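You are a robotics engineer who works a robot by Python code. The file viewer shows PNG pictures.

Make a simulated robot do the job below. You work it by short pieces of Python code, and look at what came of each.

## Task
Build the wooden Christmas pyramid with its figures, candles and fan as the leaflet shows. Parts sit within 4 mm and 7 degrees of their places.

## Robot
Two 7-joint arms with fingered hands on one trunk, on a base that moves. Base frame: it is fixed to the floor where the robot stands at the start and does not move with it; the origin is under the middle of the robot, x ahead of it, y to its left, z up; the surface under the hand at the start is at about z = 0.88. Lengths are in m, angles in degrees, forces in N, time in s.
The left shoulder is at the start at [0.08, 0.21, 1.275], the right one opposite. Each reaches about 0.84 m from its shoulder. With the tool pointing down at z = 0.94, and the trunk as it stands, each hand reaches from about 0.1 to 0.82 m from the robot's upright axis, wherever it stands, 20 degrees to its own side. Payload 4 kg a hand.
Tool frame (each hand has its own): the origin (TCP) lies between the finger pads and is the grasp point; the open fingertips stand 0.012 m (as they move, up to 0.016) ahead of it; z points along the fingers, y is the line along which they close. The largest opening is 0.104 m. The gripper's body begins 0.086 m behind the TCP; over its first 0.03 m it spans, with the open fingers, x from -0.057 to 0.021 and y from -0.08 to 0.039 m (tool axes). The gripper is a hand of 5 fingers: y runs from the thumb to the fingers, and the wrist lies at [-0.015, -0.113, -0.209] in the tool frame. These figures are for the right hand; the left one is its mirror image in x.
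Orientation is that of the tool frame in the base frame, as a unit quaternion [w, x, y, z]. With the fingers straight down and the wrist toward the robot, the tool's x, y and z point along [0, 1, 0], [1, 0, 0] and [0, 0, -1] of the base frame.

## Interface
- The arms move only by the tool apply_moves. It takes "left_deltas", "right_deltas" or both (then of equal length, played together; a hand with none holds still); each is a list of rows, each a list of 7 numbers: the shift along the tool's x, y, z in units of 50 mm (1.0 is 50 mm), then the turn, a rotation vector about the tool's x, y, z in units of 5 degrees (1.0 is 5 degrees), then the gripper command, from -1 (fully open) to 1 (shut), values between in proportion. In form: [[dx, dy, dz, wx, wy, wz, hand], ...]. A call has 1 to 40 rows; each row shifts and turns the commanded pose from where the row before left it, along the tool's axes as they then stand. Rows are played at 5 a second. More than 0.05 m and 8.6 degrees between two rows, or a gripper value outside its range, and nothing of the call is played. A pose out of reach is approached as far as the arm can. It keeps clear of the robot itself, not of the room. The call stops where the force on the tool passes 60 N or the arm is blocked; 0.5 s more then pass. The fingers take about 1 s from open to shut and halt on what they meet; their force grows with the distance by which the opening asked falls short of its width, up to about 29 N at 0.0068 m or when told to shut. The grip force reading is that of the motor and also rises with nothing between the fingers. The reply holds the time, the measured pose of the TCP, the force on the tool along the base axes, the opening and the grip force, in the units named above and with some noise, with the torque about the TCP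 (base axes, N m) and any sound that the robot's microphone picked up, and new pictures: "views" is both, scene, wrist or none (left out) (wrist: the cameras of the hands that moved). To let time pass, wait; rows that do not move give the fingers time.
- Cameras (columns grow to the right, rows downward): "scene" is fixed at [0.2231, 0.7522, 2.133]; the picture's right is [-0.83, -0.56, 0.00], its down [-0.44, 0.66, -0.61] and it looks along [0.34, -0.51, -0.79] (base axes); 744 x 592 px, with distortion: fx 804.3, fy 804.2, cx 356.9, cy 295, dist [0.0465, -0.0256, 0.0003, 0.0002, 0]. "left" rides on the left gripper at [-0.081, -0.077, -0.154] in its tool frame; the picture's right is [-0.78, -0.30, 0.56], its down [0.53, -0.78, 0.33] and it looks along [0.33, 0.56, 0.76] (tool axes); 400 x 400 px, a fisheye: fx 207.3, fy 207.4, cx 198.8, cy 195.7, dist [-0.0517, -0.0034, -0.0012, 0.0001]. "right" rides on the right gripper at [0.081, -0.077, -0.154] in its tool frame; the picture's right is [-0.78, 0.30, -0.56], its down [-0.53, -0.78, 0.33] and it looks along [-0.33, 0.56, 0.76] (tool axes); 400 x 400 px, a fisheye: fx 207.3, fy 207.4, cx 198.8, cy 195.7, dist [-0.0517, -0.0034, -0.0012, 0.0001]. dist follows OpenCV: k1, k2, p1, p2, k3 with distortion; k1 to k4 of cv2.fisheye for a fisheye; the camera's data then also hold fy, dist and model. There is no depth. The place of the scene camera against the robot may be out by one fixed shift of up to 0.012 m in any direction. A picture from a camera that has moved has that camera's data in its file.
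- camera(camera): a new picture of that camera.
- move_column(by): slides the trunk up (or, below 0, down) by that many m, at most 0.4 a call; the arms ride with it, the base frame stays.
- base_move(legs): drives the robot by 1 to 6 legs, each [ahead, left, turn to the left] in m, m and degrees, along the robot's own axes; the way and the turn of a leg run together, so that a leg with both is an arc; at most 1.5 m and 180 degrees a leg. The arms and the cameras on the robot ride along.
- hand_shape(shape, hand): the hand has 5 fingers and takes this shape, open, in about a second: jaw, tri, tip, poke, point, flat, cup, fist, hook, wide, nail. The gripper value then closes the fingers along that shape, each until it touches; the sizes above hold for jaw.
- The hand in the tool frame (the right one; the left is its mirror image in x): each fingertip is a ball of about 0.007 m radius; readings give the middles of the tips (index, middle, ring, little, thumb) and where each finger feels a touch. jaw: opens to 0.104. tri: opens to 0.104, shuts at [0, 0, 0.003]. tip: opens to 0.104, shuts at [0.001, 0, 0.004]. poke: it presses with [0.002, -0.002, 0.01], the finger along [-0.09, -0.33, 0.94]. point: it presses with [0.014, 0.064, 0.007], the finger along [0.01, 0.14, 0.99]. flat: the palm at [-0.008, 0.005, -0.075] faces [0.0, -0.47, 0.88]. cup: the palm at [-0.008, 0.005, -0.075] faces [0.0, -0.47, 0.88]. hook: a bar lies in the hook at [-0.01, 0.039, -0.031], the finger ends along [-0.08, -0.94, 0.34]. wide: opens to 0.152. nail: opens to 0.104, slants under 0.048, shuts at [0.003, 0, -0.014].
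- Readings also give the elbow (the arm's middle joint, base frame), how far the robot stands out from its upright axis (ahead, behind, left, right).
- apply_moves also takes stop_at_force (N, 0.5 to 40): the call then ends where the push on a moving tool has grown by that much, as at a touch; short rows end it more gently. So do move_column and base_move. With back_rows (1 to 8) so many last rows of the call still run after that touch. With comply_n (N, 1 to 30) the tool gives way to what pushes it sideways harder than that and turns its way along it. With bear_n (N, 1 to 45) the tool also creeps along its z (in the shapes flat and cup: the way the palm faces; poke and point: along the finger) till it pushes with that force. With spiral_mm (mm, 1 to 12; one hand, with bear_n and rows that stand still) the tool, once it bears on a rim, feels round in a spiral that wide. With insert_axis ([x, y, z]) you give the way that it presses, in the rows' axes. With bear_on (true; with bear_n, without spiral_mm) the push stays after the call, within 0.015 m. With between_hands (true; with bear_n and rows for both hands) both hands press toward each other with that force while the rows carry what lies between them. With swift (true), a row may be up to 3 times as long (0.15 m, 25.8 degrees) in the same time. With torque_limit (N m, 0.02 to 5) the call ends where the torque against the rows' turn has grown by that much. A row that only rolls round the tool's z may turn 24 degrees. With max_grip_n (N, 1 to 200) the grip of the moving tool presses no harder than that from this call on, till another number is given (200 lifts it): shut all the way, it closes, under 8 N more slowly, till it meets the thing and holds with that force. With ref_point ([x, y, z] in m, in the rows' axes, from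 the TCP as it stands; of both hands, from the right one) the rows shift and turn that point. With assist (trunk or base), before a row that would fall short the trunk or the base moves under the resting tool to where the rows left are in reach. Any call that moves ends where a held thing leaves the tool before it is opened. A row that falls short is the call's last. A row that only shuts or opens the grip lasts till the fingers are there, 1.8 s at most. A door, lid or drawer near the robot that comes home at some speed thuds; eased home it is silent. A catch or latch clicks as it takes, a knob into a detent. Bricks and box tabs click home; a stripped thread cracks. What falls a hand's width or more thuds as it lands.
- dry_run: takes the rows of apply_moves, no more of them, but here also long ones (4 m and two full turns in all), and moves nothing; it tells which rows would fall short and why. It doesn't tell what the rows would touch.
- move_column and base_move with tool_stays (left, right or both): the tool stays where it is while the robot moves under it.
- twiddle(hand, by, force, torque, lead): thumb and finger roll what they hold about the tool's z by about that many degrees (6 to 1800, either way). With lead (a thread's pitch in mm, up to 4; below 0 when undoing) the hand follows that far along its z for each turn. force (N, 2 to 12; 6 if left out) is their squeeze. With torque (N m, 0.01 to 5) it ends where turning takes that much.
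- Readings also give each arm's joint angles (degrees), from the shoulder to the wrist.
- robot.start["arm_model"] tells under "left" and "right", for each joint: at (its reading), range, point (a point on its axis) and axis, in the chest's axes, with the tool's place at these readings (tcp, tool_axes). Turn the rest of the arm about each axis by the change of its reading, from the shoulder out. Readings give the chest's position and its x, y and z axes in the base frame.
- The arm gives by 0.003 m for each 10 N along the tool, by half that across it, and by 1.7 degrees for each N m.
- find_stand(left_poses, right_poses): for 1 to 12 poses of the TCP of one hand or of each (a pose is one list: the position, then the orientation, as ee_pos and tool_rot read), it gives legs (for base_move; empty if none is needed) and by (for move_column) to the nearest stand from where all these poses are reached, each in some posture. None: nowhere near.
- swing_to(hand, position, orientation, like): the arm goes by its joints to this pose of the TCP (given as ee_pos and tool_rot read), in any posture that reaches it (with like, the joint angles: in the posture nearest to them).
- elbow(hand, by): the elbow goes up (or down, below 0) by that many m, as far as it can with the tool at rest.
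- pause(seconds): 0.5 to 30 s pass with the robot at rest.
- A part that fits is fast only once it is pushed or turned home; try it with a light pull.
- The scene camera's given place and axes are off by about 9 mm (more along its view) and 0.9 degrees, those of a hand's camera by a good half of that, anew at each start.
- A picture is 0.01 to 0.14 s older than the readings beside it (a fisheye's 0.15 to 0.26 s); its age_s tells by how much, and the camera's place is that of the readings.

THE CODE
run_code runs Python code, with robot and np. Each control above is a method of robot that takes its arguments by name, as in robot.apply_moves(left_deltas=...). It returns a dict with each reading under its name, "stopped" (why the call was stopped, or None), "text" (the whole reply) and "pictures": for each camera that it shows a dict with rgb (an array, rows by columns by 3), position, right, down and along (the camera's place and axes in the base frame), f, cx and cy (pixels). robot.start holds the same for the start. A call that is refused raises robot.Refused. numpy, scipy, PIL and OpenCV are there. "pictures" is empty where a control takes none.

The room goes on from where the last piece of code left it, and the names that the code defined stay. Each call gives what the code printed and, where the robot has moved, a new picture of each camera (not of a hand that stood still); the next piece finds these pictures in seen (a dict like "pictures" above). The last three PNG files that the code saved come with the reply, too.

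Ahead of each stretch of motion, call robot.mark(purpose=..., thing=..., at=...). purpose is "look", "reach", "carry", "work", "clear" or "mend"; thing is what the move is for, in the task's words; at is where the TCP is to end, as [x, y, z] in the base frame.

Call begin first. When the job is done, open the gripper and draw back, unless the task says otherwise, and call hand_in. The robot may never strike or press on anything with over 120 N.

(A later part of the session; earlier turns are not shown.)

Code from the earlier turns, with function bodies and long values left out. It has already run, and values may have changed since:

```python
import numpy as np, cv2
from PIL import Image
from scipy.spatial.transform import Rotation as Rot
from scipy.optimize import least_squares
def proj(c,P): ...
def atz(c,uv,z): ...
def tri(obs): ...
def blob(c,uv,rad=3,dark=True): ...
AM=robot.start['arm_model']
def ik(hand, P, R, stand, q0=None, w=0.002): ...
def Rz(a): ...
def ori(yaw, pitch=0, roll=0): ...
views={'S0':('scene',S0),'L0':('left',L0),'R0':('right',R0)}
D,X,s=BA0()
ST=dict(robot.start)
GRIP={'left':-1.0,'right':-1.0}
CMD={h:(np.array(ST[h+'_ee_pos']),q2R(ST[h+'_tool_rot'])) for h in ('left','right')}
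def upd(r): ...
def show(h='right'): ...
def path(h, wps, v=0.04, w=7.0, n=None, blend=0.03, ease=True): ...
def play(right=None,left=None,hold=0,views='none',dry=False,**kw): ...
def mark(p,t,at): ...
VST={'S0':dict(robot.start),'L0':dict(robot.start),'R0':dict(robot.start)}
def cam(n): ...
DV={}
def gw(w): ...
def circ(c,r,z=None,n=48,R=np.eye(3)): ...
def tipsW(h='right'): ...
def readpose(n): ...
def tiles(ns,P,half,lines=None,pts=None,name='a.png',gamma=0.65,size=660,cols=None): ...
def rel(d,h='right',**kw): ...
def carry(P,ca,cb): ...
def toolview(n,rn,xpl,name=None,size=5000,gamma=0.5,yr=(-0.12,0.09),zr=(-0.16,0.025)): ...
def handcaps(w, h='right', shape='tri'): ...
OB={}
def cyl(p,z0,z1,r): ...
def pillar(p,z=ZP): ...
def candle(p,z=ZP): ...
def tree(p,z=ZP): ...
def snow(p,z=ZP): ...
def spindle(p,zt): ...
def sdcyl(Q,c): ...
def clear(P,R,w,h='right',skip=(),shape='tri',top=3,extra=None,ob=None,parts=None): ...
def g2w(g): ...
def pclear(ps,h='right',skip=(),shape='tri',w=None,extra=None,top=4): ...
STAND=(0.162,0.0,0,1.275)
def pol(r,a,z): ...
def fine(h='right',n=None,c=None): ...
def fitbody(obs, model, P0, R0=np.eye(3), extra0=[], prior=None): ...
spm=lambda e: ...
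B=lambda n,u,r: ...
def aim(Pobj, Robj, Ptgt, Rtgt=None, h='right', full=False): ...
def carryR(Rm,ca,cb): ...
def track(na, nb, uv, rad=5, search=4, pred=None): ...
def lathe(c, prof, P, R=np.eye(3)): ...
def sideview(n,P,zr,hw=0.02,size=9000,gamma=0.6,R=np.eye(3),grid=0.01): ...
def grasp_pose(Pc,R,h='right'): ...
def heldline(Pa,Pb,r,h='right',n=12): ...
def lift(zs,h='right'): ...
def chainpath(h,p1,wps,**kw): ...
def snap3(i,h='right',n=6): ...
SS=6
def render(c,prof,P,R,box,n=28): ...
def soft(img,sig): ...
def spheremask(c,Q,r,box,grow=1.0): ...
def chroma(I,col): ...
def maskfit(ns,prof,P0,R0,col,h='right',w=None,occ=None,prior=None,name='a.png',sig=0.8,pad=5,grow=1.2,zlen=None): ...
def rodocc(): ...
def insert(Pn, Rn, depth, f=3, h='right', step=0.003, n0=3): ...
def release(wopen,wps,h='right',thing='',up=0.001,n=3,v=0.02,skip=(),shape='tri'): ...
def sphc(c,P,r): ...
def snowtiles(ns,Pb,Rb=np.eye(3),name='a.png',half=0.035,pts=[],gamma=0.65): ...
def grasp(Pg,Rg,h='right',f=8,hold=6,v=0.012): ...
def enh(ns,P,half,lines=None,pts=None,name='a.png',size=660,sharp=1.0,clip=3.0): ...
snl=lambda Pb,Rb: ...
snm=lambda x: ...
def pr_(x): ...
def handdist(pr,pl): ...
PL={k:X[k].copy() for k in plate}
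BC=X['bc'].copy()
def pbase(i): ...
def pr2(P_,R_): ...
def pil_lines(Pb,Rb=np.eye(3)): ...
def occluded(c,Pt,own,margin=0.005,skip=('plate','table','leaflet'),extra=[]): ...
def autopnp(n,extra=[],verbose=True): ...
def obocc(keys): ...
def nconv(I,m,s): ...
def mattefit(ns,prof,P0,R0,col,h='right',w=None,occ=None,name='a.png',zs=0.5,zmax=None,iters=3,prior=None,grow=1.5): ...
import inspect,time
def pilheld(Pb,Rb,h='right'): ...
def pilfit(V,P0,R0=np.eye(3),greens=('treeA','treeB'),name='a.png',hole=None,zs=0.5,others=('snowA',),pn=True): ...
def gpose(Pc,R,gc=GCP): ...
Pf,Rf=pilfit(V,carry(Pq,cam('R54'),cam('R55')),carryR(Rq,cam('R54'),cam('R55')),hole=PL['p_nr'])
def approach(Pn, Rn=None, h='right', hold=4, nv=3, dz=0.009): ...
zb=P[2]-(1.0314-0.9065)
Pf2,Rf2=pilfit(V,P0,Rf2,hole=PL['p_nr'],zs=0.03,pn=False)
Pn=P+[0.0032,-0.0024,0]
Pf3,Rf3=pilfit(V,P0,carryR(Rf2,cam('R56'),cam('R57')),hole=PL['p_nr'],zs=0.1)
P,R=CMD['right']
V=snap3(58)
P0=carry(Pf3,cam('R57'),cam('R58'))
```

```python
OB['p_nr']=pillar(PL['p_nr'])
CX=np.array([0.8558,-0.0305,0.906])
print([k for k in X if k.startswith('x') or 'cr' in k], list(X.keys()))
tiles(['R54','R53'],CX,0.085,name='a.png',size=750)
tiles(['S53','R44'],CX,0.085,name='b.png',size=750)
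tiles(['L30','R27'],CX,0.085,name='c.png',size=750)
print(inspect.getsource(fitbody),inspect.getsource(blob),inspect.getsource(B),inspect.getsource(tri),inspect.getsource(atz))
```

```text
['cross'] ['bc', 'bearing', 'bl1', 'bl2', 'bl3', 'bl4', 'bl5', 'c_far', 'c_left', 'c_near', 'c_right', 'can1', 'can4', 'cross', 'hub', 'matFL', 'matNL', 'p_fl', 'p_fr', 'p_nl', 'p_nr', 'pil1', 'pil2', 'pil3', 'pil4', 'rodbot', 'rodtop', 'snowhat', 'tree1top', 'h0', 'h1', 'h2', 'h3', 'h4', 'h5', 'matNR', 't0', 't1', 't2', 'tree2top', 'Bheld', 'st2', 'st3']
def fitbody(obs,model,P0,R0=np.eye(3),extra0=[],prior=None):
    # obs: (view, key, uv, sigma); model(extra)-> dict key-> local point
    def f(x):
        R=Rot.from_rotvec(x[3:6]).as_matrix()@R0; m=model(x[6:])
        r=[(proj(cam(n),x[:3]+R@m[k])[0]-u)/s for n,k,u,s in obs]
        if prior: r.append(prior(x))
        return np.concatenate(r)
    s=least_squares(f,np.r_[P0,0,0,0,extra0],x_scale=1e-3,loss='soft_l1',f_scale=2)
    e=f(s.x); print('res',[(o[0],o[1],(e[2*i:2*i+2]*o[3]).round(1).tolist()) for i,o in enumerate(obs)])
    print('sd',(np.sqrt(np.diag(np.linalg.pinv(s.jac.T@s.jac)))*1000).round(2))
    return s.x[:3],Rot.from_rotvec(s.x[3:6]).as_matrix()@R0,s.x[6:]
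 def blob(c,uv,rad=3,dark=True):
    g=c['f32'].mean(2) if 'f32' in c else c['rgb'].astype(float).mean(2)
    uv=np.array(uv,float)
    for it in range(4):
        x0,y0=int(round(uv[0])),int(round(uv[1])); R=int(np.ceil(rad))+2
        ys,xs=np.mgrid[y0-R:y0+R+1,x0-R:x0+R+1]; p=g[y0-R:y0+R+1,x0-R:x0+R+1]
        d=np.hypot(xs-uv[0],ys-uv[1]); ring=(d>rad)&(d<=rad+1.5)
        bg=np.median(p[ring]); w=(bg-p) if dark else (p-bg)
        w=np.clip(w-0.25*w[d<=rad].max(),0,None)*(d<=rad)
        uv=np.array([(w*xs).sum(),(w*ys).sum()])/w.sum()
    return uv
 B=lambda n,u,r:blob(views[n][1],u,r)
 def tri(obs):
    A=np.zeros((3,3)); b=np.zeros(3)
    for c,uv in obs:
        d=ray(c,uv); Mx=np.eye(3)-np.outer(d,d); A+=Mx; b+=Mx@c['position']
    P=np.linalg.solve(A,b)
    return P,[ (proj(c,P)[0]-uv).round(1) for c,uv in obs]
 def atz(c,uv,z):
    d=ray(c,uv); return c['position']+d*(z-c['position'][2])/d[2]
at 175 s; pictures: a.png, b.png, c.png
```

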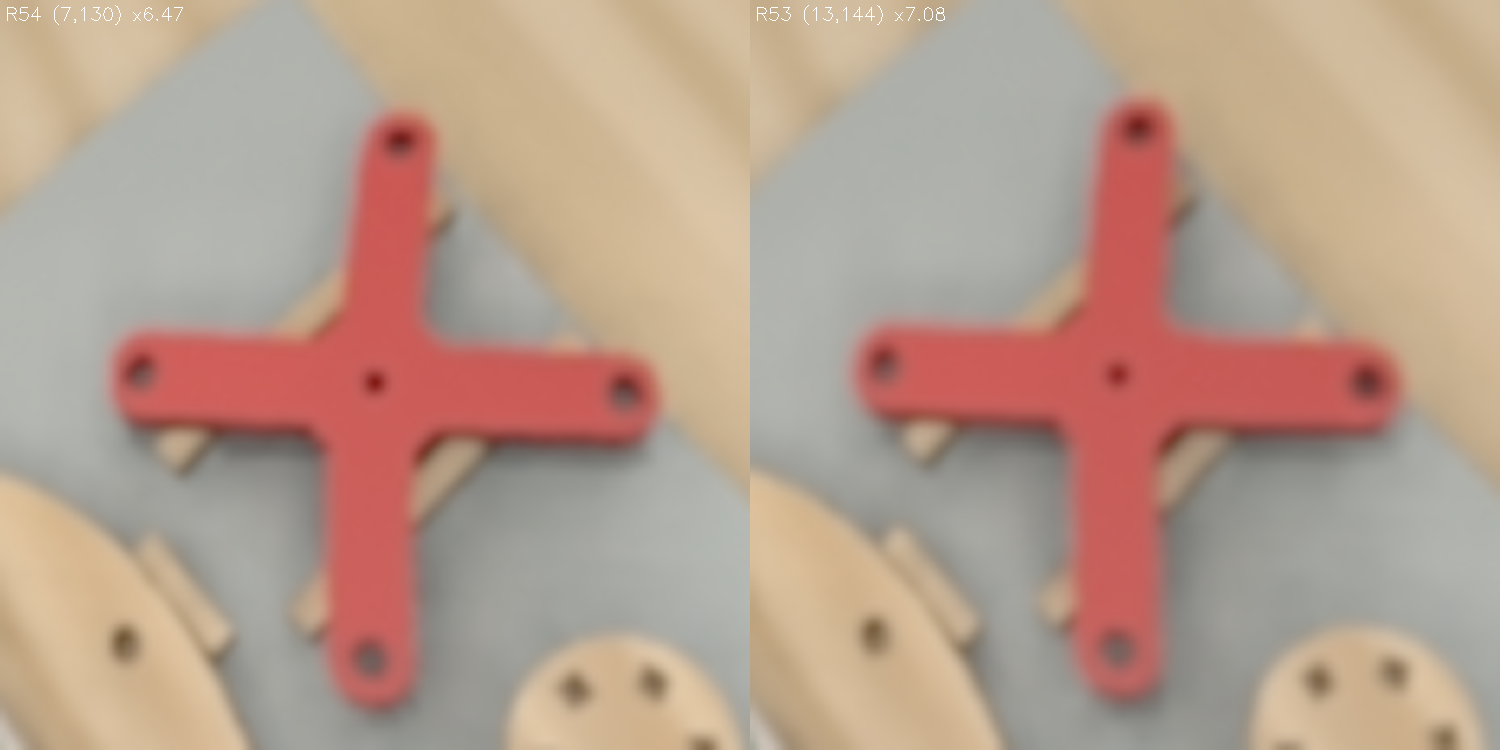

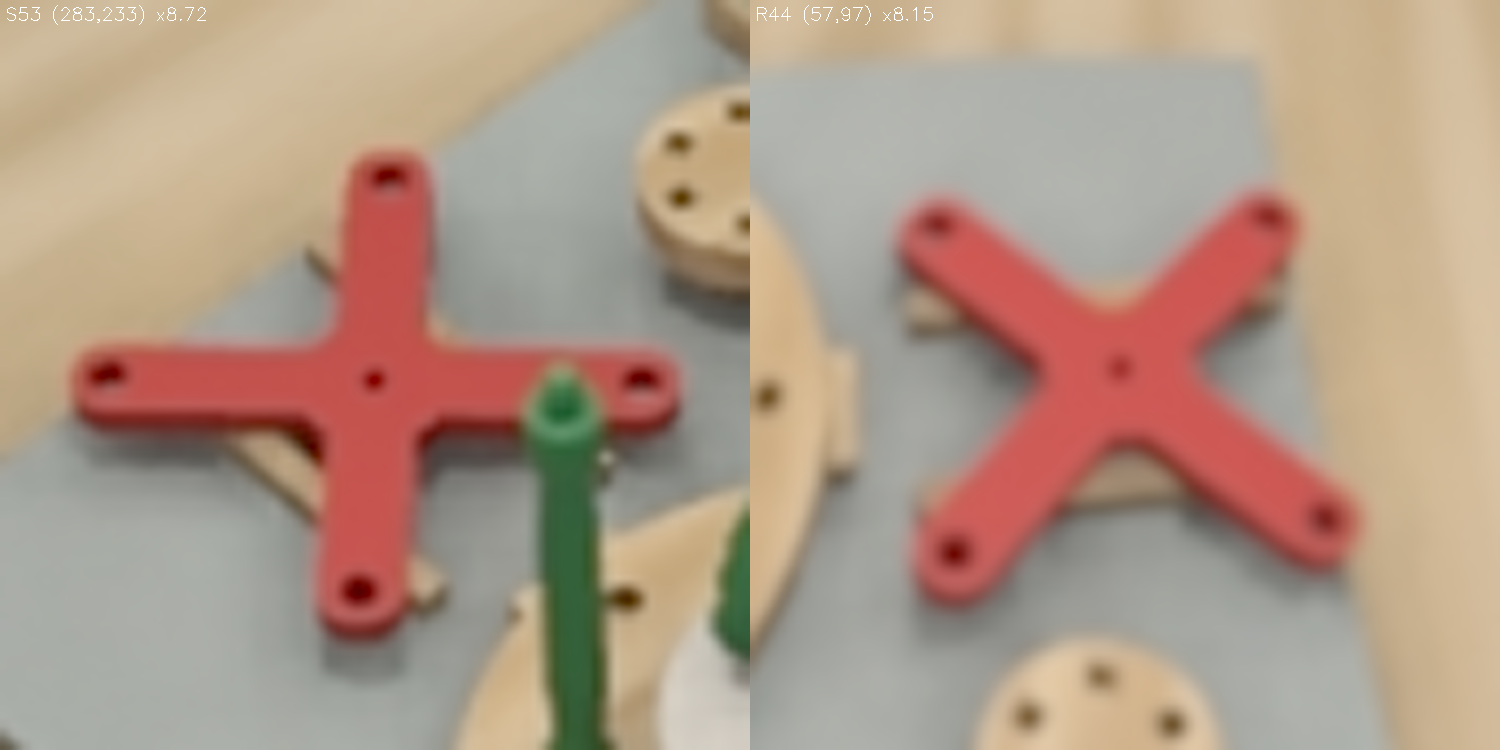

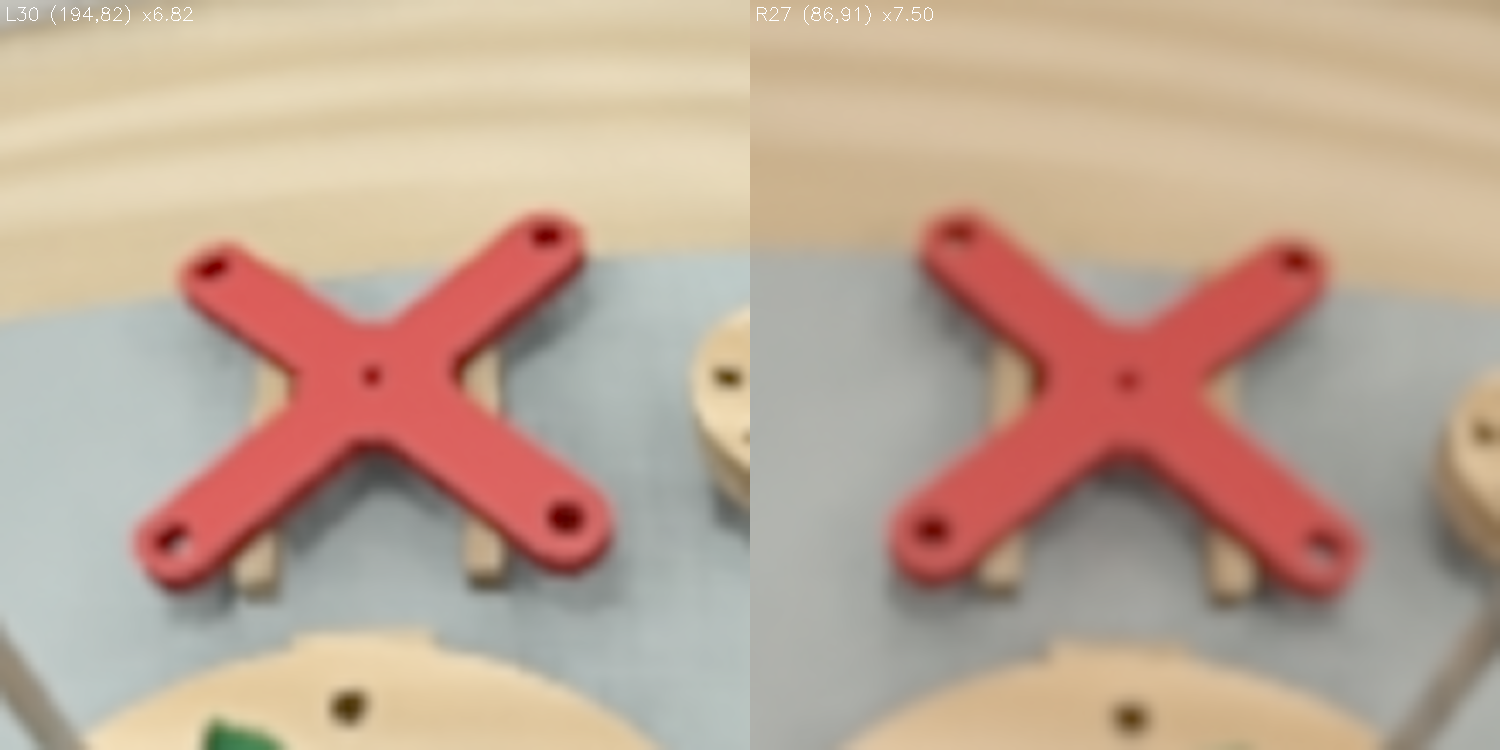

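```python
SIGC={'right':1.0,'left':0.8,'scene':0.8}
def prender(c,parts,P,R,box):
    x0,y0,x1,y1=box; img=np.zeros(((y1-y0)*SS,(x1-x0)*SS),np.uint8)
    allv=np.vstack(parts); uv=((proj(c,allv@R.T+P)-[x0,y0]+.5)*SS-.5)*16; i=0
    for p in parts:
        q=uv[i:i+len(p)].round().astype(np.int32); i+=len(p); cv2.fillConvexPoly(img,cv2.convexHull(q),255,cv2.LINE_8,4)
    return img
def prism(xy,z0,z1): xy=np.array(xy,float); return np.vstack([np.c_[xy,np.full(len(xy),z0)],np.c_[xy,np.full(len(xy),z1)]])
def ring2(cx,cy,r,n=24): a=np.arange(n)*2*np.pi/n; return np.c_[cx+r*np.cos(a),cy+r*np.sin(a)]
def crossm(e,g=0):
    hw,rc,th,L=e[0]+g,e[1]+g,e[2],e[3]; parts=[prism(ring2(0,0,rc,32),-th-g,g)]
    for k in range(4):
        M=Rz(90*k)[:2,:2]
        for a,b in ((0,0.02),(0.02,0.04),(0.04,L)): parts.append(prism(np.array([[a,-hw],[b,-hw],[b,hw],[a,hw]])@M.T,-th-g,g))
        parts.append(prism(ring2(L,0,hw)@M.T,-th-g,g))
    return parts
def bodyfit(ns,model,P0,R0,col,e0,esd=None,hands={},occ=None,name='a.png',iters=4,sdP=(3,3,3),sdR=(4,4,4),grow=1.5,inner=None,size=700,verbose=True,extra=None,band=(0.03,0.97),gs=0.4):
    # model(e,g)-> convex parts; hands={hand:opening} masks the hands (present pose); sdP mm, sdR deg
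    P1,R1,e1=np.array(P0,float),np.array(R0),np.array(e0,float); ne=0 if esd is None else len(e0); gv=np.zeros(len(ns))
    for it in range(iters):
        data=[]; parts=model(e1); W=np.vstack(parts)@R1.T+P1
        for vi,n in enumerate(ns):
            c=cam(n); ua=proj(c,W); da=np.linalg.norm(W-c['position'],axis=1); pad=9; H_,W_=c['f32'].shape[:2]
            box=(max(0,int(ua[:,0].min())-pad),max(0,int(ua[:,1].min())-pad),min(W_,int(ua[:,0].max())+pad+1),min(H_,int(ua[:,1].max())+pad+1))
            I=c['f32'][box[1]:box[3],box[0]:box[2]].astype(np.float32); sg=SIGC[views[n][0]]; m0=soft(prender(c,model(e1,gv[vi]*1e-3),P1,R1,box),sg); bad=np.zeros(m0.shape,bool); oc=list(occ or [])
            for h,w in hands.items():
                S_,r_,N_=handcaps(w[0],h,w[1]) if isinstance(w,tuple) else handcaps(w,h); Ph,Rh=CMD[h]; k=~np.isin(N_,['camera','bracket','wrist']) if views[n][0]==h else np.ones(len(S_),bool)
                oc.append(((S_@Rh.T+Ph)[k],r_[k],False))
            for Q,r_,always in oc:
                j=np.linalg.norm(proj(c,Q)[:,None]-ua[None],axis=2).argmin(1)
                k=(np.linalg.norm(Q-c['position'],axis=1)<da[j]+0.008)|always; bad|=spheremask(c,Q[k],r_[k],box,grow)
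            if views[n][0]!='scene':
                yy,xx=np.mgrid[box[1]:box[3],box[0]:box[2]]; bad|=np.hypot(xx-c['cx'],yy-c['cy'])>203
            ch=col(I) if callable(col) else chroma(I,col)
            if it==0 and iters>2:
                near=cv2.dilate((m0>0.1).astype(np.uint8),np.ones((9,9),np.uint8))>0
                if inner: bad|=soft(prender(c,inner(e1),P1,R1,box),sg)>0.1
                data.append((c,box,ch,near&~bad,I,np.full(ch.shape,0.5),sg*1.3)); continue
            ins=(m0>0.9)&~bad&(ch>0.5)
            if inner: ins&=soft(prender(c,inner(e1),P1,R1,box),sg)<0.1
            if ins.sum()<4: data.append((c,box,ch,np.zeros_like(bad),I,ch*0,sg)); continue
            F=nconv(I,ins,1.0); Bg=nconv(I,(m0<0.02)&~bad,1.0); d=F-Bg; n2=(d**2).sum(2)+1e-6
            al=((I-Bg)*d).sum(2)/n2; perp=np.linalg.norm(I-Bg-al[...,None]*d,axis=2)/np.sqrt(n2)
            if not callable(col) and col=='red':   # brightness-free: sides are darker than the top
                rg=lambda A:A[...,0]-A[...,1]; 
            wt=np.clip(np.sqrt(n2)/90,0,1)/(1+(perp/0.15)**2); ok=(m0>band[0])&(m0<band[1])&~bad
            data.append((c,box,al,ok,I,wt,sg))
        def unpack(x): return P1+x[:3]*1e-3,Rot.from_rotvec(np.radians(x[3:6])).as_matrix()@R1,(e1+x[6:6+ne]*1e-3 if ne else e1)
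        def f(x):
            P,R,e=unpack(x); r=[((soft(prender(c,model(e,x[6+ne+i]*1e-3),P,R,box),sg)-al)*wt)[ok]/0.2 for i,(c,box,al,ok,I,wt,sg) in enumerate(data)]
            r.append(np.tile((P-P0)*1000/np.array(sdP)/3,9)); r.append(np.tile(np.degrees(Rot.from_matrix(R@R0.T).as_rotvec())/np.array(sdR)/3,9)); r.append(x[6+ne:]/gs)
            if ne: r.append((e-e0)*1000/np.array(esd))
            if extra: r.append(extra(P,R,e))
            return np.concatenate(r)
        nx=6+ne+len(data); x0=np.zeros(nx); x0[6+ne:]=gv
        jac=lambda x:np.stack([(f(x+0.25*e_)-f(x-0.25*e_))/0.5 for e_ in np.eye(nx)],1)
        s_=least_squares(f,x0,jac,loss='soft_l1',max_nfev=12 if it==0 else 6); P1,R1,e1=unpack(s_.x); gv=s_.x[6+ne:]*(0 if it==0 and iters>2 else 1)
    if verbose: print('fit P',P1.round(4),'shift',((P1-P0)*1000).round(2),'tilt',np.degrees(np.arcsin(R1[:2,2])).round(2),'yaw',round(np.degrees(np.arctan2(R1[1,0],R1[0,0])),2),'e',(e1*1000).round(2),'g',gv.round(2),'sd',np.sqrt(np.diag(np.linalg.inv(s_.jac.T@s_.jac)))[:6+ne].round(2),'cost',round(s_.cost,1))
    if name:
        ims=[]; size=min(size,1900//len(data))
        for i,(c,box,al,ok,I,wt,sg) in enumerate(data):
            k=min(size/I.shape[0],size/I.shape[1]); a=cv2.resize(I,None,fx=k,fy=k,interpolation=cv2.INTER_CUBIC); a=(255*(np.clip(a,0,255)/255)**0.7).astype(np.uint8).copy()
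            mm=cv2.resize(prender(c,model(e1,gv[i]*1e-3),P1,R1,box),a.shape[1::-1]); okk=cv2.resize(ok.astype(np.uint8),a.shape[1::-1],interpolation=cv2.INTER_NEAREST)
            for cn in cv2.findContours((mm>127).astype(np.uint8),cv2.RETR_LIST,cv2.CHAIN_APPROX_NONE)[0]:
                for x_,y_ in cn[::2,0]: a[y_,x_]=(0,255,255) if okk[y_,x_] else (255,0,255)
            t=np.zeros((size+2,a.shape[1]+4,3),np.uint8); t[:a.shape[0],:a.shape[1]]=a; ims.append(t)
        Image.fromarray(np.hstack(ims)).save(name)
    return P1,R1,e1
crossin=lambda e:[prism(ring2(*(Rz(90*k)@[e[3],0,0])[:2],0.0045),-0.0001,0) for k in range(4)]+[prism(ring2(0,0,0.003),-0.0001,0)]
for n in ['R54','R44','L30','R27','S1']: print(n,n in DV)
t0=time.time()
CP,CR,CE=bodyfit(['R54','R44','L30','R27','S1'],crossm,CX,Rz(32.4),'red',[0.0095,0.018,0.006,0.060],esd=[2,2,2,1],inner=crossin,sdR=(0.5,0.5,3))
print(time.time()-t0)
```

```text
R54 False
R44 False
L30 True
R27 False
S1 False
fit P [ 0.8546 -0.0294  0.9072] shift [-1.17  1.06  1.2 ] tilt [0.13 0.06] yaw 32.3 e [10.46 19.29  5.35 58.95] g [-0.4   0.22  0.09 -0.31 -0.09] sd [0.07 0.04 0.15 0.1  0.1  0.05 0.15 0.24 0.31 0.09] cost 130.5
8.162508487701416
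at 175 s; pictures: a.png
```

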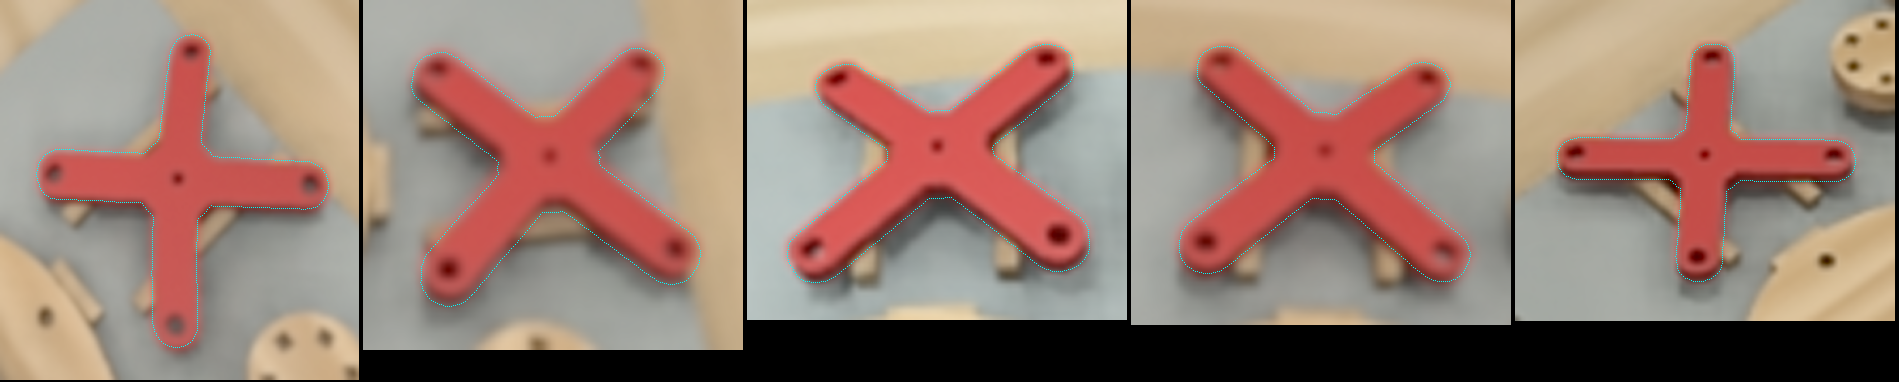

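```python
ns=['R54','R53','R44','R45','L30','R27','S1','S53','R28','R25']
obs=[(cam(n),blob(cam(n),proj(cam(n),CP)[0],3)) for n in ns]; C0,res=tri(obs); print(C0,res)
KY=Rz(-12.6)
def rails(cx,off,hw,hl,z0,z1):
    L=[]
    for s in (-1,1):
        for z in (z0,z1):
            q=np.array([[-hl,s*off-hw,0],[hl,s*off-hw,0],[hl,s*off+hw,0],[-hl,s*off+hw,0],[-hl,s*off-hw,0]])@KY.T+[cx[0],cx[1],z]
            L.append(np.vstack([np.linspace(q[i],q[i+1],8) for i in range(4)]))
    return L
hl=[circ(CP+CR@Rz(90*k)@[0.06,0,0],0.004) for k in range(4)]+[circ(CP,0.0023)]
tiles(['R54','L30'],CP,0.08,lines=rails(CP,0.025,0.004,0.048,0.889,0.9015)+hl,name='a.png',size=800)
Rg=ori(-12.6); Pg=np.array([*(CP[:2]+KY[:2,0]*0.004),0.9043+0.0035])
print(Pg, ik('right',Pg,Rg,STAND,ST['right_joint angles']))
print(clear(Pg,Rg,0.06,top=8))
Pp=np.array([*(BC[:2]+KY[:2,0]*0.004),1.038+0.0035]); print(clear(Pp,Rg,0.044,top=8),clear(Pp,Rg,0.06,top=8))
```

```text
[ 0.8549 -0.0291  0.908 ] [array([-0.3, -0.9]), array([0.1, 0.1]), array([0.2, 0.2]), array([0. , 0.1]), array([0.1, 0.1]), array([-0. , -0.4]), array([0.1, 0.1]), array([0.1, 0.1]), array([-0.2, -0.1]), array([0.5, 0.3])]
[ 0.8585 -0.0303  0.9078] (array([-32.0767,  60.5226,  41.8498,  33.5866, -52.431 , -53.6827,  28.9336]), np.float64(4.826661810384023e-06), np.float64(0.0014875069552808939), np.float64(31.586639858562044))
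[(-1.5, 'spindle', 'wrist'), (7.8, 'table', 'index'), (13.7, 'p_fr', 'wrist'), (21.1, 'plate', 'thumb'), (29.6, 'p_fl', 'wrist'), (38.1, 'hub', 'little'), (59.9, 'treeA', 'wrist'), (66.8, 'p_nr', 'wrist')]
[(8.6, 'spindle', 'thumb'), (20.0, 'p_fr', 'middle'), (20.1, 'p_fl', 'index'), (28.9, 'p_nr', 'thumb'), (29.0, 'p_nl', 'thumb'), (43.8, 'treeA', 'index'), (48.0, 'treeB', 'thumb'), (51.0, 'snowA', 'thumb')] [(9.9, 'spindle', 'ring'), (19.5, 'p_fl', 'index'), (19.5, 'p_fr', 'middle'), (27.3, 'p_nr', 'thumb'), (27.4, 'p_nl', 'thumb'), (44.8, 'treeA', 'index'), (49.9, 'treeB', 'thumb'), (52.7, 'snowA', 'thumb')]
at 175 s; pictures: a.png
```

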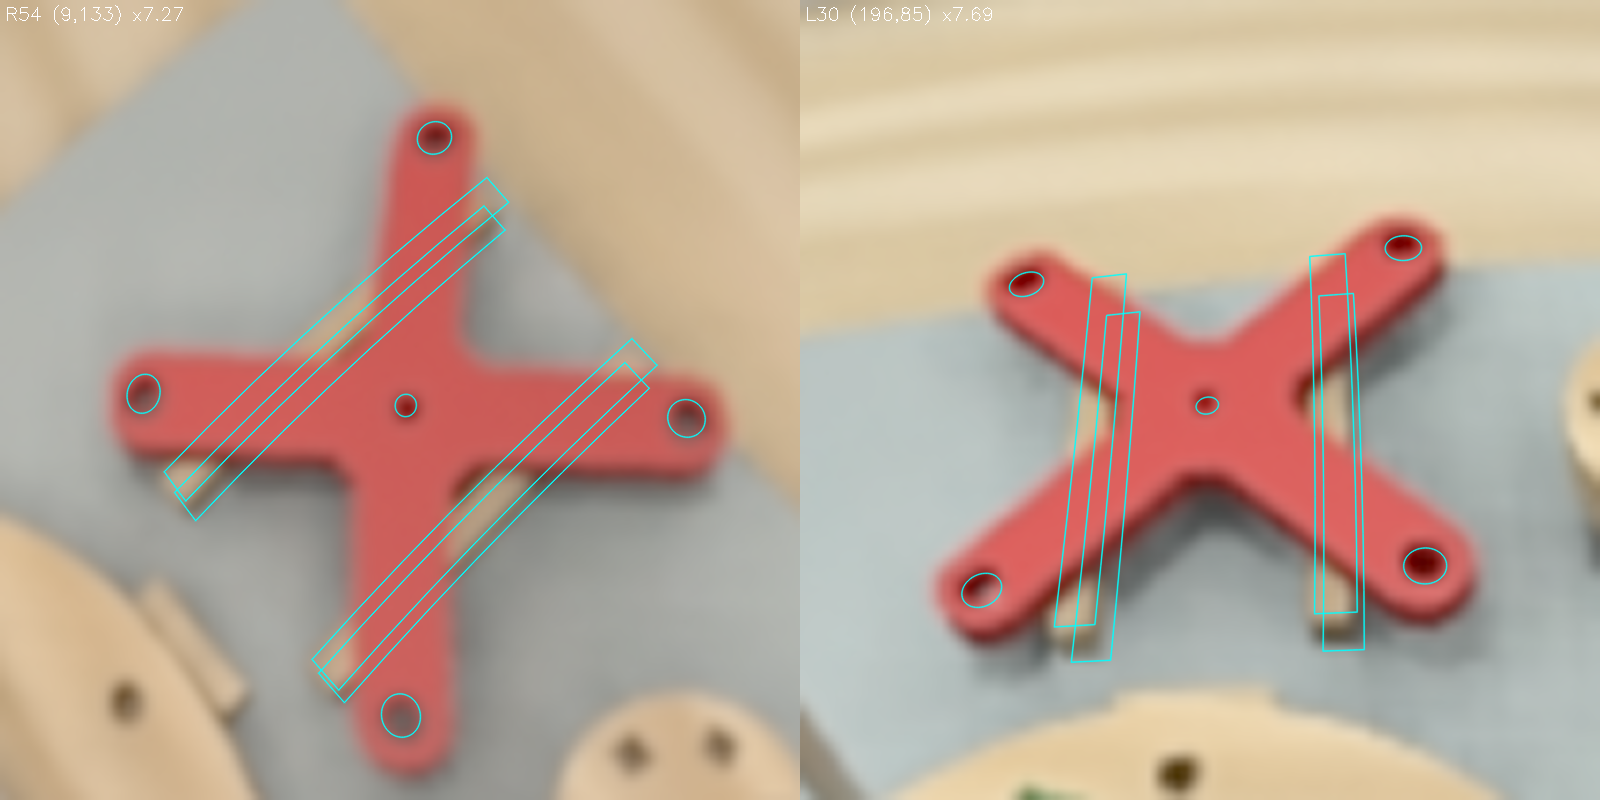

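```python
m=AM['right']; print(np.array(m['point']).round(3),np.array(m['axis']).round(2),m['at'],m['range'])
for n in ['R39','R41','R44','R46','R53','R54','R55','R58','R27','R28','R25']:
    s=VST[n]; P=np.array(s['right_ee_pos']); print(n,P,s['right_elbow'],s['right_joint angles'],s['chest position'])
def joints(hand,q,stand=None):
    stand=stand or STAND; m=AM[hand]; T=np.eye(4); out=[]
    for i in range(7):
        p=np.array(m['point'][i]); a=np.array(m['axis'][i]); out.append(((T@np.r_[p,1])[:3]+[stand[0],stand[1],stand[3]],T[:3,:3]@a))
        Rj=Rot.from_rotvec(a*np.radians(q[i]-m['at'][i])).as_matrix(); Tj=np.eye(4); Tj[:3,:3]=Rj; Tj[:3,3]=p-Rj@p; T=T@Tj
    return out
ims=[]
for n in ['S53','S44','S58']:
    J=joints('right',VST[n]['right_joint angles']); w=J[5][0]; L=[np.array([J[3][0],w])]
    for k in (5,6):
        a=J[k][1]; Rr=Rot.align_vectors([a],[[0,0,1]])[0].as_matrix()
        if k==5: L+=[circ(J[k][0]+a*s,0.038,R=Rr) for s in (-0.04,0,0.04)]
    print([ (j[0].round(3).tolist(),j[1].round(2).tolist()) for j in J[3:]])
    tiles([n],w,0.16,lines=L,name='t.png',size=620); ims.append(np.array(Image.open('t.png')))
Image.fromarray(np.hstack(ims)).save('a.png')
```

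```text
[[ 0.076 -0.209  0.07 ]
 [ 0.076 -0.209  0.   ]
 [ 0.128 -0.249 -0.061]
 [ 0.236 -0.337 -0.22 ]
 [ 0.265 -0.338 -0.126]
 [ 0.359 -0.361  0.054]
 [ 0.401 -0.361 -0.002]] [[ 0.   -0.   -1.  ]
 [-0.61 -0.79 -0.  ]
 [ 0.57 -0.45 -0.69]
 [-0.49 -0.86  0.15]
 [ 0.46 -0.11  0.88]
 [-0.1  -0.99 -0.08]
 [ 0.61  0.   -0.8 ]] [37.85, 46.46, -11.68, 106.94, 27.2, -115.04, -7.12] [[-107.0, 107.0], [-66.0, 124.0], [-147.0, 147.0], [2.0, 147.0], [-164.0, 164.0], [-115.0, 115.0], [-172.0, 172.0]]
R39 [ 0.8257 -0.2845  1.0672] [0.4704, -0.3301, 1.1244] [26.0, 63.3, -22.2, 57.8, 40.1, -84.6, -26.8] [0.1628, 0.0, 1.2749]
R41 [ 0.7351 -0.0443  1.0632] [0.4629, -0.2469, 1.0774] [6.3, 52.1, -32.3, 85.2, 25.9, -92.6, 8.8] [0.1632, 0.0006, 1.2757]
R44 [ 0.8397 -0.2311  1.0648] [0.4896, -0.3118, 1.1365] [20.6, 65.5, -22.5, 52.5, 43.4, -83.2, -32.8] [0.164, -0.0007, 1.2761]
R46 [0.6669 0.0575 1.0634] [0.4891, -0.2446, 1.1063] [5.0, 58.6, -42.8, 79.2, 59.5, -87.7, -24.4] [0.1622, 0.0005, 1.2755]
R53 [ 0.8511 -0.1812  1.0626] [0.4902, -0.2994, 1.1359] [17.0, 65.2, -38.4, 61.2, 26.8, -79.9, 18.2] [0.1648, -0.0, 1.2752]
R54 [ 0.8499 -0.1808  1.0312] [0.4822, -0.2988, 1.116] [17.2, 61.4, -39.4, 61.5, 24.7, -76.5, 18.6] [0.1649, -0.0, 1.2752]
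R55 [ 0.6527 -0.0228  1.0663] [0.5322, -0.2777, 1.2633] [9.1, 87.9, -87.7, 93.1, 53.5, -106.8, 110.0] [0.1625, 0.0003, 1.2752]
R58 [ 0.6526 -0.03    1.0288] [0.5326, -0.2837, 1.2564] [10.2, 85.9, -93.7, 93.2, 51.9, -101.7, 112.8] [0.1637, -0.0001, 1.2775]
R27 [ 0.6709 -0.023   1.0057] [0.4211, -0.1934, 1.0374] [-9.3, 40.6, -38.0, 91.4, -12.9, -112.4, 82.7] [0.1629, -0.0, 1.2745]
R28 [ 0.8042 -0.3331  1.0845] [0.4529, -0.3472, 1.1084] [31.2, 60.5, -23.5, 68.9, 30.6, -87.6, -7.9] [0.1632, -0.0004, 1.2735]
R25 [ 0.6813 -0.0129  0.9727] [0.4065, -0.1942, 1.0273] [-9.8, 36.8, -38.5, 88.2, -15.4, -104.8, 86.2] [0.1639, 0.0004, 1.2762]
[([0.489, -0.298, 1.136], [0.02, -0.83, 0.56]), ([0.561, -0.259, 1.191], [0.85, 0.31, 0.42]), ([0.734, -0.196, 1.277], [0.25, -0.95, 0.18]), ([0.777, -0.196, 1.222], [0.6, 0.0, -0.8])]
[([0.485, -0.309, 1.135], [-0.18, -0.92, 0.35]), ([0.564, -0.303, 1.192], [0.91, -0.02, 0.42]), ([0.75, -0.307, 1.277], [0.13, -0.94, -0.32]), ([0.785, -0.283, 1.221], [0.5, 0.34, -0.79])]
[([0.53, -0.281, 1.256], [0.08, 0.05, 1.0]), ([0.521, -0.184, 1.252], [0.12, 0.99, -0.06]), ([0.545, 0.018, 1.239], [0.83, -0.06, 0.56]), ([0.581, -0.004, 1.183], [0.51, -0.31, -0.8])]
at 175 s; pictures: t.png, a.png
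```

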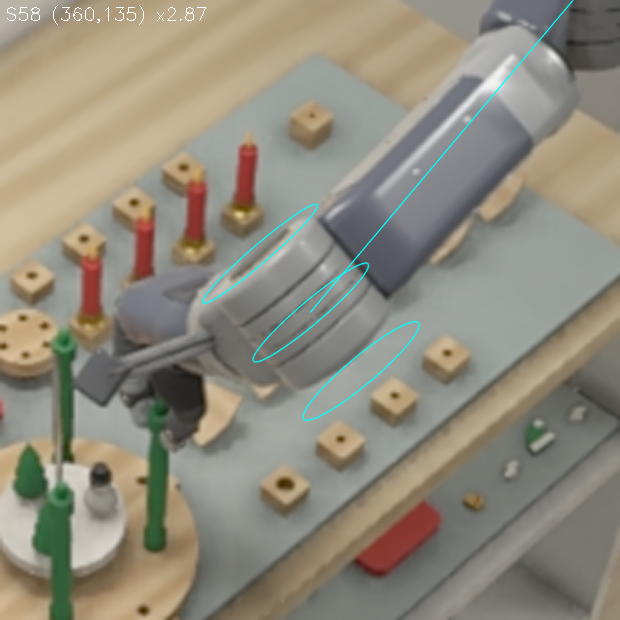

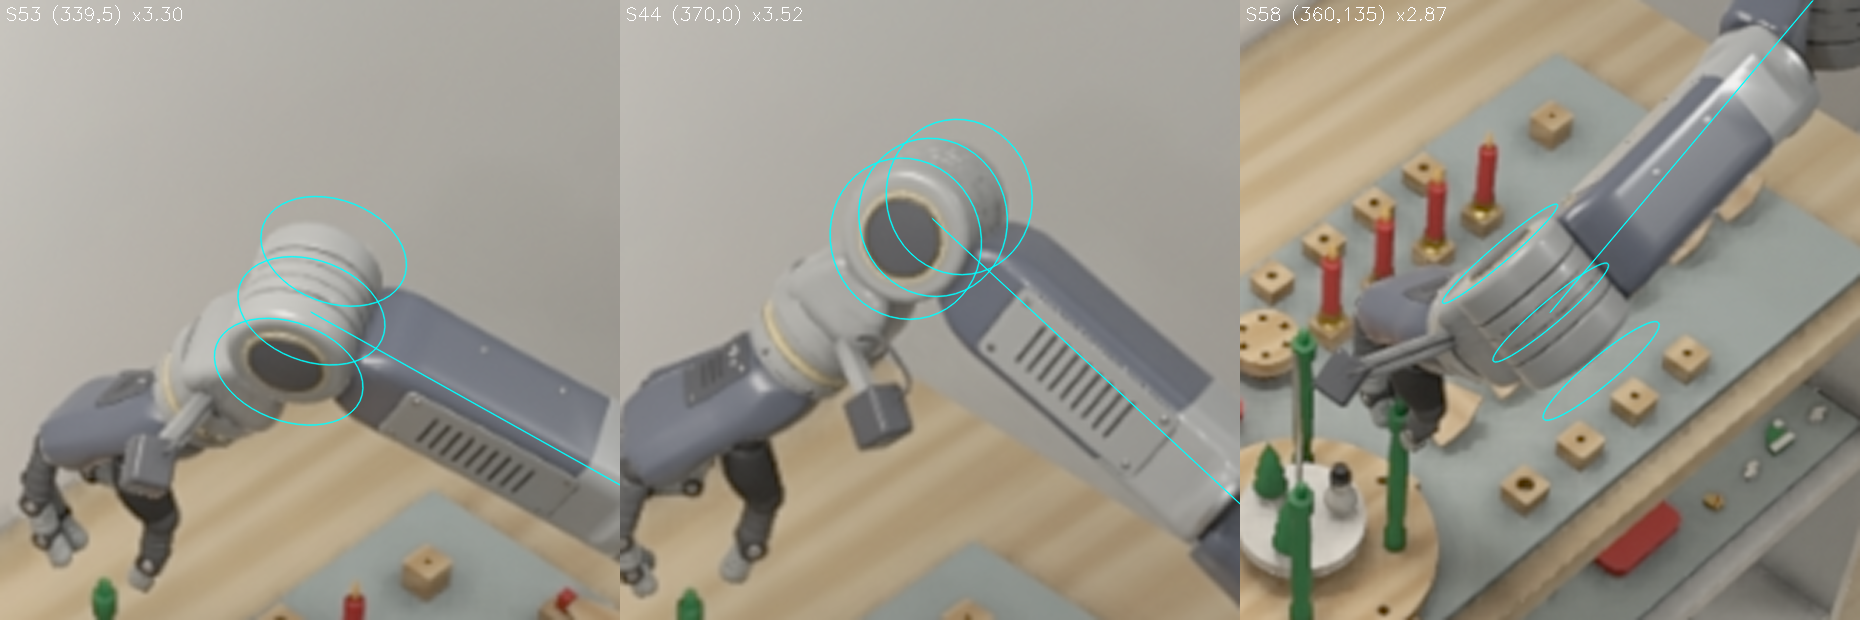

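```python
def elbows(P,R,h='right',angs=(-10,20,50,80)):
    sg=1 if h=='right' else -1
    W=P+R@np.array([-0.015*sg,-0.113,-0.209]); S=np.array([STAND[0]+0.076,-0.209*sg,STAND[3]]); d=W-S; L=np.linalg.norm(d); d/=L
    rr=np.sqrt(max(0.3005**2-(L/2)**2,0)); dn=np.array([0,0,-1.]); dn=dn-d*(dn@d); dn/=np.linalg.norm(dn); out=np.cross(dn,d)*sg
    return W,[S+d*L/2+rr*(np.cos(np.radians(a))*dn+np.sin(np.radians(a))*out) for a in angs],(S,d,dn,out)
def swivel(h='right',s=None):
    s=s or ST; P=np.array(s[h+'_ee_pos']); q=s[h+'_tool_rot']; R=Rot.from_quat([*q[1:],q[0]]).as_matrix(); W,_,(S,d,dn,out)=elbows(P,R,h); e=np.array(s[h+'_elbow'])-S
    return round(float(np.degrees(np.arctan2(e@out,e@dn))))
def armclear(P,R,h='right',angs=(-10,20,50,80),skip=('plate',),r=0.055):
    W,Es,_=elbows(P,R,h,angs); out=[]
    for a,E in zip(angs,Es):
        Q=np.linspace(W+(E-W)*0.12,E,20); best=min((min(sdcyl(Q,c).min() for c in cs)-r,k) for k,cs in OB.items() if k not in skip); out.append((a,round(best[0]*1000),best[1]))
    return out
print([(n,swivel('right',VST[n])) for n in ['R39','R41','R44','R46','R53','R54','R55','R58','R27','R28','R25']])
CZ=0.9048
for roll in (20,25,28,32,36):
    for s in (1,-1):
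        Rg=ori(-12.6,0,s*roll)
        if (Rg@[0,0,-1])@KY[:,1]<0: break
    Pg=np.array([*C0[:2],CZ])-Rg@[0.001,0,0.0033]; Pp=np.array([*BC[:2],1.038])-Rg@[0.001,0,0.0033]
    q,e1,e2,mg=ik('right',Pg,Rg,STAND,ST['right_joint angles']); q2,e3,e4,mg2=ik('right',Pp,Rg,STAND,q)
    print(s*roll,q.round(),round(e1*1e3,1),round(mg),q2.round(),round(mg2)); print('  ',clear(Pg,Rg,0.056,shape='tip',top=5),armclear(Pg,Rg)); print('  ',clear(Pp,Rg,0.04,shape='tip',top=5))
```

```text
[('R39', 20), ('R41', 25), ('R44', 21), ('R46', 36), ('R53', 35), ('R54', 34), ('R55', 87), ('R58', 90), ('R27', 24), ('R28', 20), ('R25', 23)]
20 [  3.  51. -40.  48.  18. -52.  50.] 0.0 46 [ 23.  71. -82.  96.  37. -78.  91.] 37
   [(7.7, 'p_fr', 'wrist'), (7.7, 'table', 'thumb'), (17.8, 'hub', 'little'), (18.6, 'plate', 'thumb'), (22.5, 'spindle', 'wrist')] [(-10, 24, 'p_fr'), (20, 29, 'p_fr'), (50, 34, 'p_fr'), (80, 40, 'p_fr')]
   [(6.8, 'spindle', 'middlec'), (13.7, 'p_fr', 'ring'), (22.1, 'p_nr', 'thumb'), (24.1, 'p_fl', 'index'), (30.5, 'p_nl', 'thumb')]
25 [  4.  49. -39.  50.  21. -48.  48.] 0.0 48 [ 26.  65. -79.  99.  33. -75.  89.] 40
   [(7.6, 'table', 'thumb'), (14.1, 'hub', 'little'), (14.4, 'p_fr', 'wrist'), (18.4, 'plate', 'thumb'), (36.4, 'p_fl', 'camera')] [(-10, 32, 'p_fr'), (20, 38, 'p_fr'), (50, 44, 'p_fr'), (80, 48, 'p_fr')]
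   [(9.4, 'spindle', 'middlec'), (10.9, 'p_fr', 'ring'), (19.9, 'p_nr', 'thumb'), (24.4, 'p_fl', 'index'), (30.5, 'p_nl', 'thumb')]
28 [  5.  47. -38.  51.  23. -46.  47.] 0.0 49 [ 27.  61. -77. 100.  31. -74.  87.] 41
   [(7.6, 'table', 'thumb'), (12.4, 'hub', 'little'), (18.2, 'plate', 'thumb'), (19.4, 'p_fr', 'wrist'), (36.5, 'spindle', 'camera')] [(-10, 37, 'p_fr'), (20, 44, 'p_fr'), (50, 50, 'p_fr'), (80, 54, 'p_fr')]
   [(9.4, 'p_fr', 'ring'), (10.6, 'spindle', 'thumb'), (18.5, 'p_nr', 'thumb'), (24.5, 'p_fl', 'index'), (30.5, 'p_nl', 'thumb')]
32 [  7.  46. -37.  51.  27. -43.  44.] 0.0 49 [ 29.  54. -73. 101.  28. -72.  83.] 43
   [(7.5, 'table', 'thumb'), (9.5, 'hub', 'little'), (17.9, 'plate', 'thumb'), (26.8, 'p_fr', 'wrist'), (35.7, 'can1', 'palm')] [(-10, 45, 'p_fr'), (20, 51, 'p_fr'), (50, 57, 'p_fr'), (80, 62, 'p_fr')]
   [(7.7, 'p_fr', 'ring'), (10.6, 'spindle', 'thumb'), (16.5, 'p_nr', 'thumb'), (24.8, 'p_fl', 'index'), (30.5, 'p_nl', 'thumb')]
36 [  7.  44. -35.  51.  31. -40.  41.] 0.0 49 [ 30.  47. -69. 102.  25. -70.  79.] 45
   [(6.4, 'hub', 'little'), (7.5, 'table', 'thumb'), (17.7, 'plate', 'thumb'), (24.4, 'p_fr', 'camera'), (28.9, 'can1', 'palm')] [(-10, 52, 'p_fr'), (20, 59, 'p_fr'), (50, 65, 'p_fr'), (80, 69, 'p_fr')]
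   [(6.5, 'p_fr', 'ring'), (10.6, 'spindle', 'thumb'), (14.3, 'p_nr', 'thumb'), (25.0, 'p_fl', 'index'), (30.5, 'p_nl', 'thumb')]
at 175 s; pictures: none, as the robot has not moved
```

```python
def parm(ps,h='right',angs=(10,35,60,90),skip=('plate',)):
    best=(999,)
    for i,(p,r,g) in enumerate(ps):
        for a,d,k in armclear(p,r,h,angs,skip):
            if d<best[0]: best=(d,k,a,i)
    return best
P,R=CMD['right']; RX=ori(-12.6,0,27); GX=np.array([0.001,0,0.0033]); PgX=np.array([*C0[:2],CZ])-RX@GX
g=gw(0.034); p1=[(P+[0,0,0.001],R,g)]*3
psA=chainpath('right',p1,[(P+[0,0,0.036],R),(P+[0.006,-0.03,0.07],ori(-28,0,4))],v=0.018,blend=0.02,ease=False)
g0=GRIP['right']; GRIP['right']=g; print(len(psA),pclear(psA,top=4),parm(psA)); GRIP['right']=g0
print(clear(psA[-1][0],psA[-1][1],0.104,top=4))
old=CMD['right']; CMD['right']=psA[-1][:2]; GRIP['right']=-1
psB=path('right',[(np.array([0.74,-0.115,1.10]),ori(-18,0,18)),(np.array([0.835,-0.07,1.04]),RX,gw(0.056)),(PgX+[0,0,0.075],RX),(PgX+[0,0,0.04],RX)],v=0.035,blend=0.03)
print(len(psB),pclear(psB,shape='tip',top=6),parm(psB)); CMD['right']=old; GRIP['right']=g0
print(play(right=psA+psB,dry=True))
```

```text
8 [(3.3, 'p_nr', 'thumb', 0), (27.4, 'spindle', 'index', 0), (31.6, 'p_fr', 'index', 0), (39.4, 'snowA', 'index', 0)] (88, 'table', 10, 0)
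[(55.2, 'p_fr', 'index'), (56.3, 'p_nr', 'thumb'), (71.7, 'spindle', 'index'), (108.4, 'p_nl', 'thumb')]
12 [(28.9, 'p_fr', 'thumb', 6), (41.3, 'hub', 'little', 11), (42.1, 'plate', 'thumb', 11), (47.6, 'table', 'thumb', 11), (47.7, 'spindle', 'camera', 11), (50.3, 'p_nr', 'thumb', 1)] (58, 'p_fr', 10, 11)
every row is in reach
right fingertips at the last pose, as now bent (base frame): [[0.865, -0.025, 0.947], [0.861, -0.04, 0.941], [0.839, -0.082, 0.995], [0.835, -0.094, 0.994], [0.841, -0.029, 0.945]]
at 175 s; pictures: scene
```

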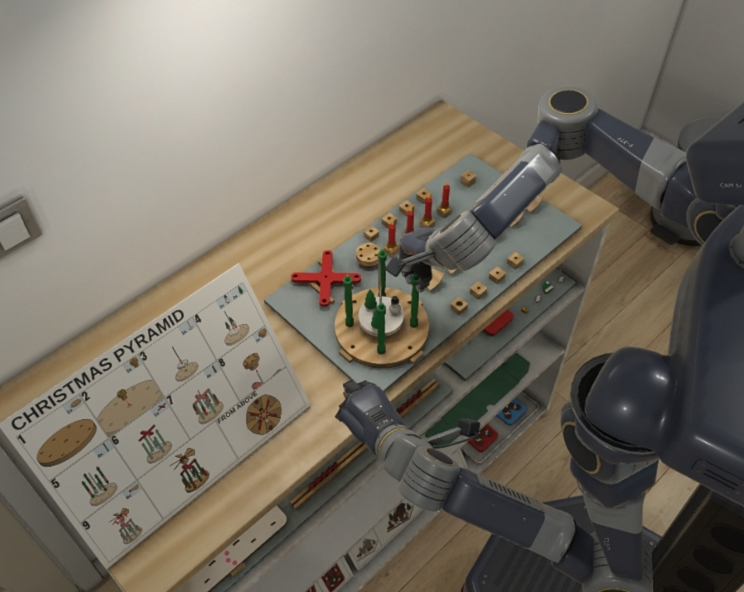

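```python
P,R=CMD['right']; P=P+[-0.001,0.0015,0]
g=gw(0.034); p1=[(P+[0,0,0.001],R,g)]*3
psA=chainpath('right',p1,[(P+[0,0,0.036],R),(P+[0.006,-0.03,0.07],ori(-28,0,4))],v=0.018,blend=0.02,ease=False)
mark('clear','green pillar',psA[-1][0]); play(right=psA)
mark('reach','red cross',PgX)
r=upd(robot.hand_shape(shape='tip',hand='right')); GRIP['right']=-1; print(ST['right_fingertips'])
psB=path('right',[(np.array([0.74,-0.115,1.10]),ori(-18,0,18)),(np.array([0.835,-0.07,1.04]),RX,gw(0.056)),(PgX+[0,0,0.075],RX),(PgX+[0,0,0.04],RX)],v=0.035,blend=0.03)
play(right=psB,hold=3); show('right'); print(ST['right_fingertips'],swivel(),ST['right_joint angles'])
V=snap3(59)
tp=tipsW('right'); print(tp)
tiles(['R59','S59'],CP,0.09,lines=[circ(CP,0.0023)]+hl,name='a.png',size=700)
tiles(['L59'],BC+[0.03,0,0.13],0.17,name='b.png',size=900)
```

```text
[[-0.0004, 0.0568, 0.0034], [-0.0091, -0.0051, -0.0429], [-0.0258, -0.007, -0.0556], [-0.0356, -0.0081, -0.0629], [-0.0002, -0.0586, 0.0024]]
t 181.4 right P [ 0.8568 -0.032   0.9487] err mm [ 2.4 -0.5  1.4] rot err [-0.19 -0.16  0.11] F [-0.6, 0.6, -0.4] T [0.0, -0.01, 0.01] w 0.0547 gf 0.0 stopped None
[[0.0002, 0.0358, 0.0036], [-0.0087, -0.0039, -0.0476], [-0.0242, -0.0073, -0.0552], [-0.036, -0.0094, -0.0612], [0.0001, -0.0365, 0.0029]] 81 [18.0, 70.3, -88.9, 56.6, 49.2, -39.8, 74.0]
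fine right [ 0.8555 -0.0322  0.9489] vs cmd mm [ 1.2 -0.8  1.6] deg [-0.19 -0.18  0.18]
[[ 0.8909 -0.0382  0.9459]
 [ 0.8453 -0.0599  0.9874]
 [ 0.8383 -0.0761  0.9871]
 [ 0.8334 -0.0885  0.9872]
 [ 0.8202 -0.023   0.9462]]
at 181 s; pictures: scene, right, a.png, b.png
```

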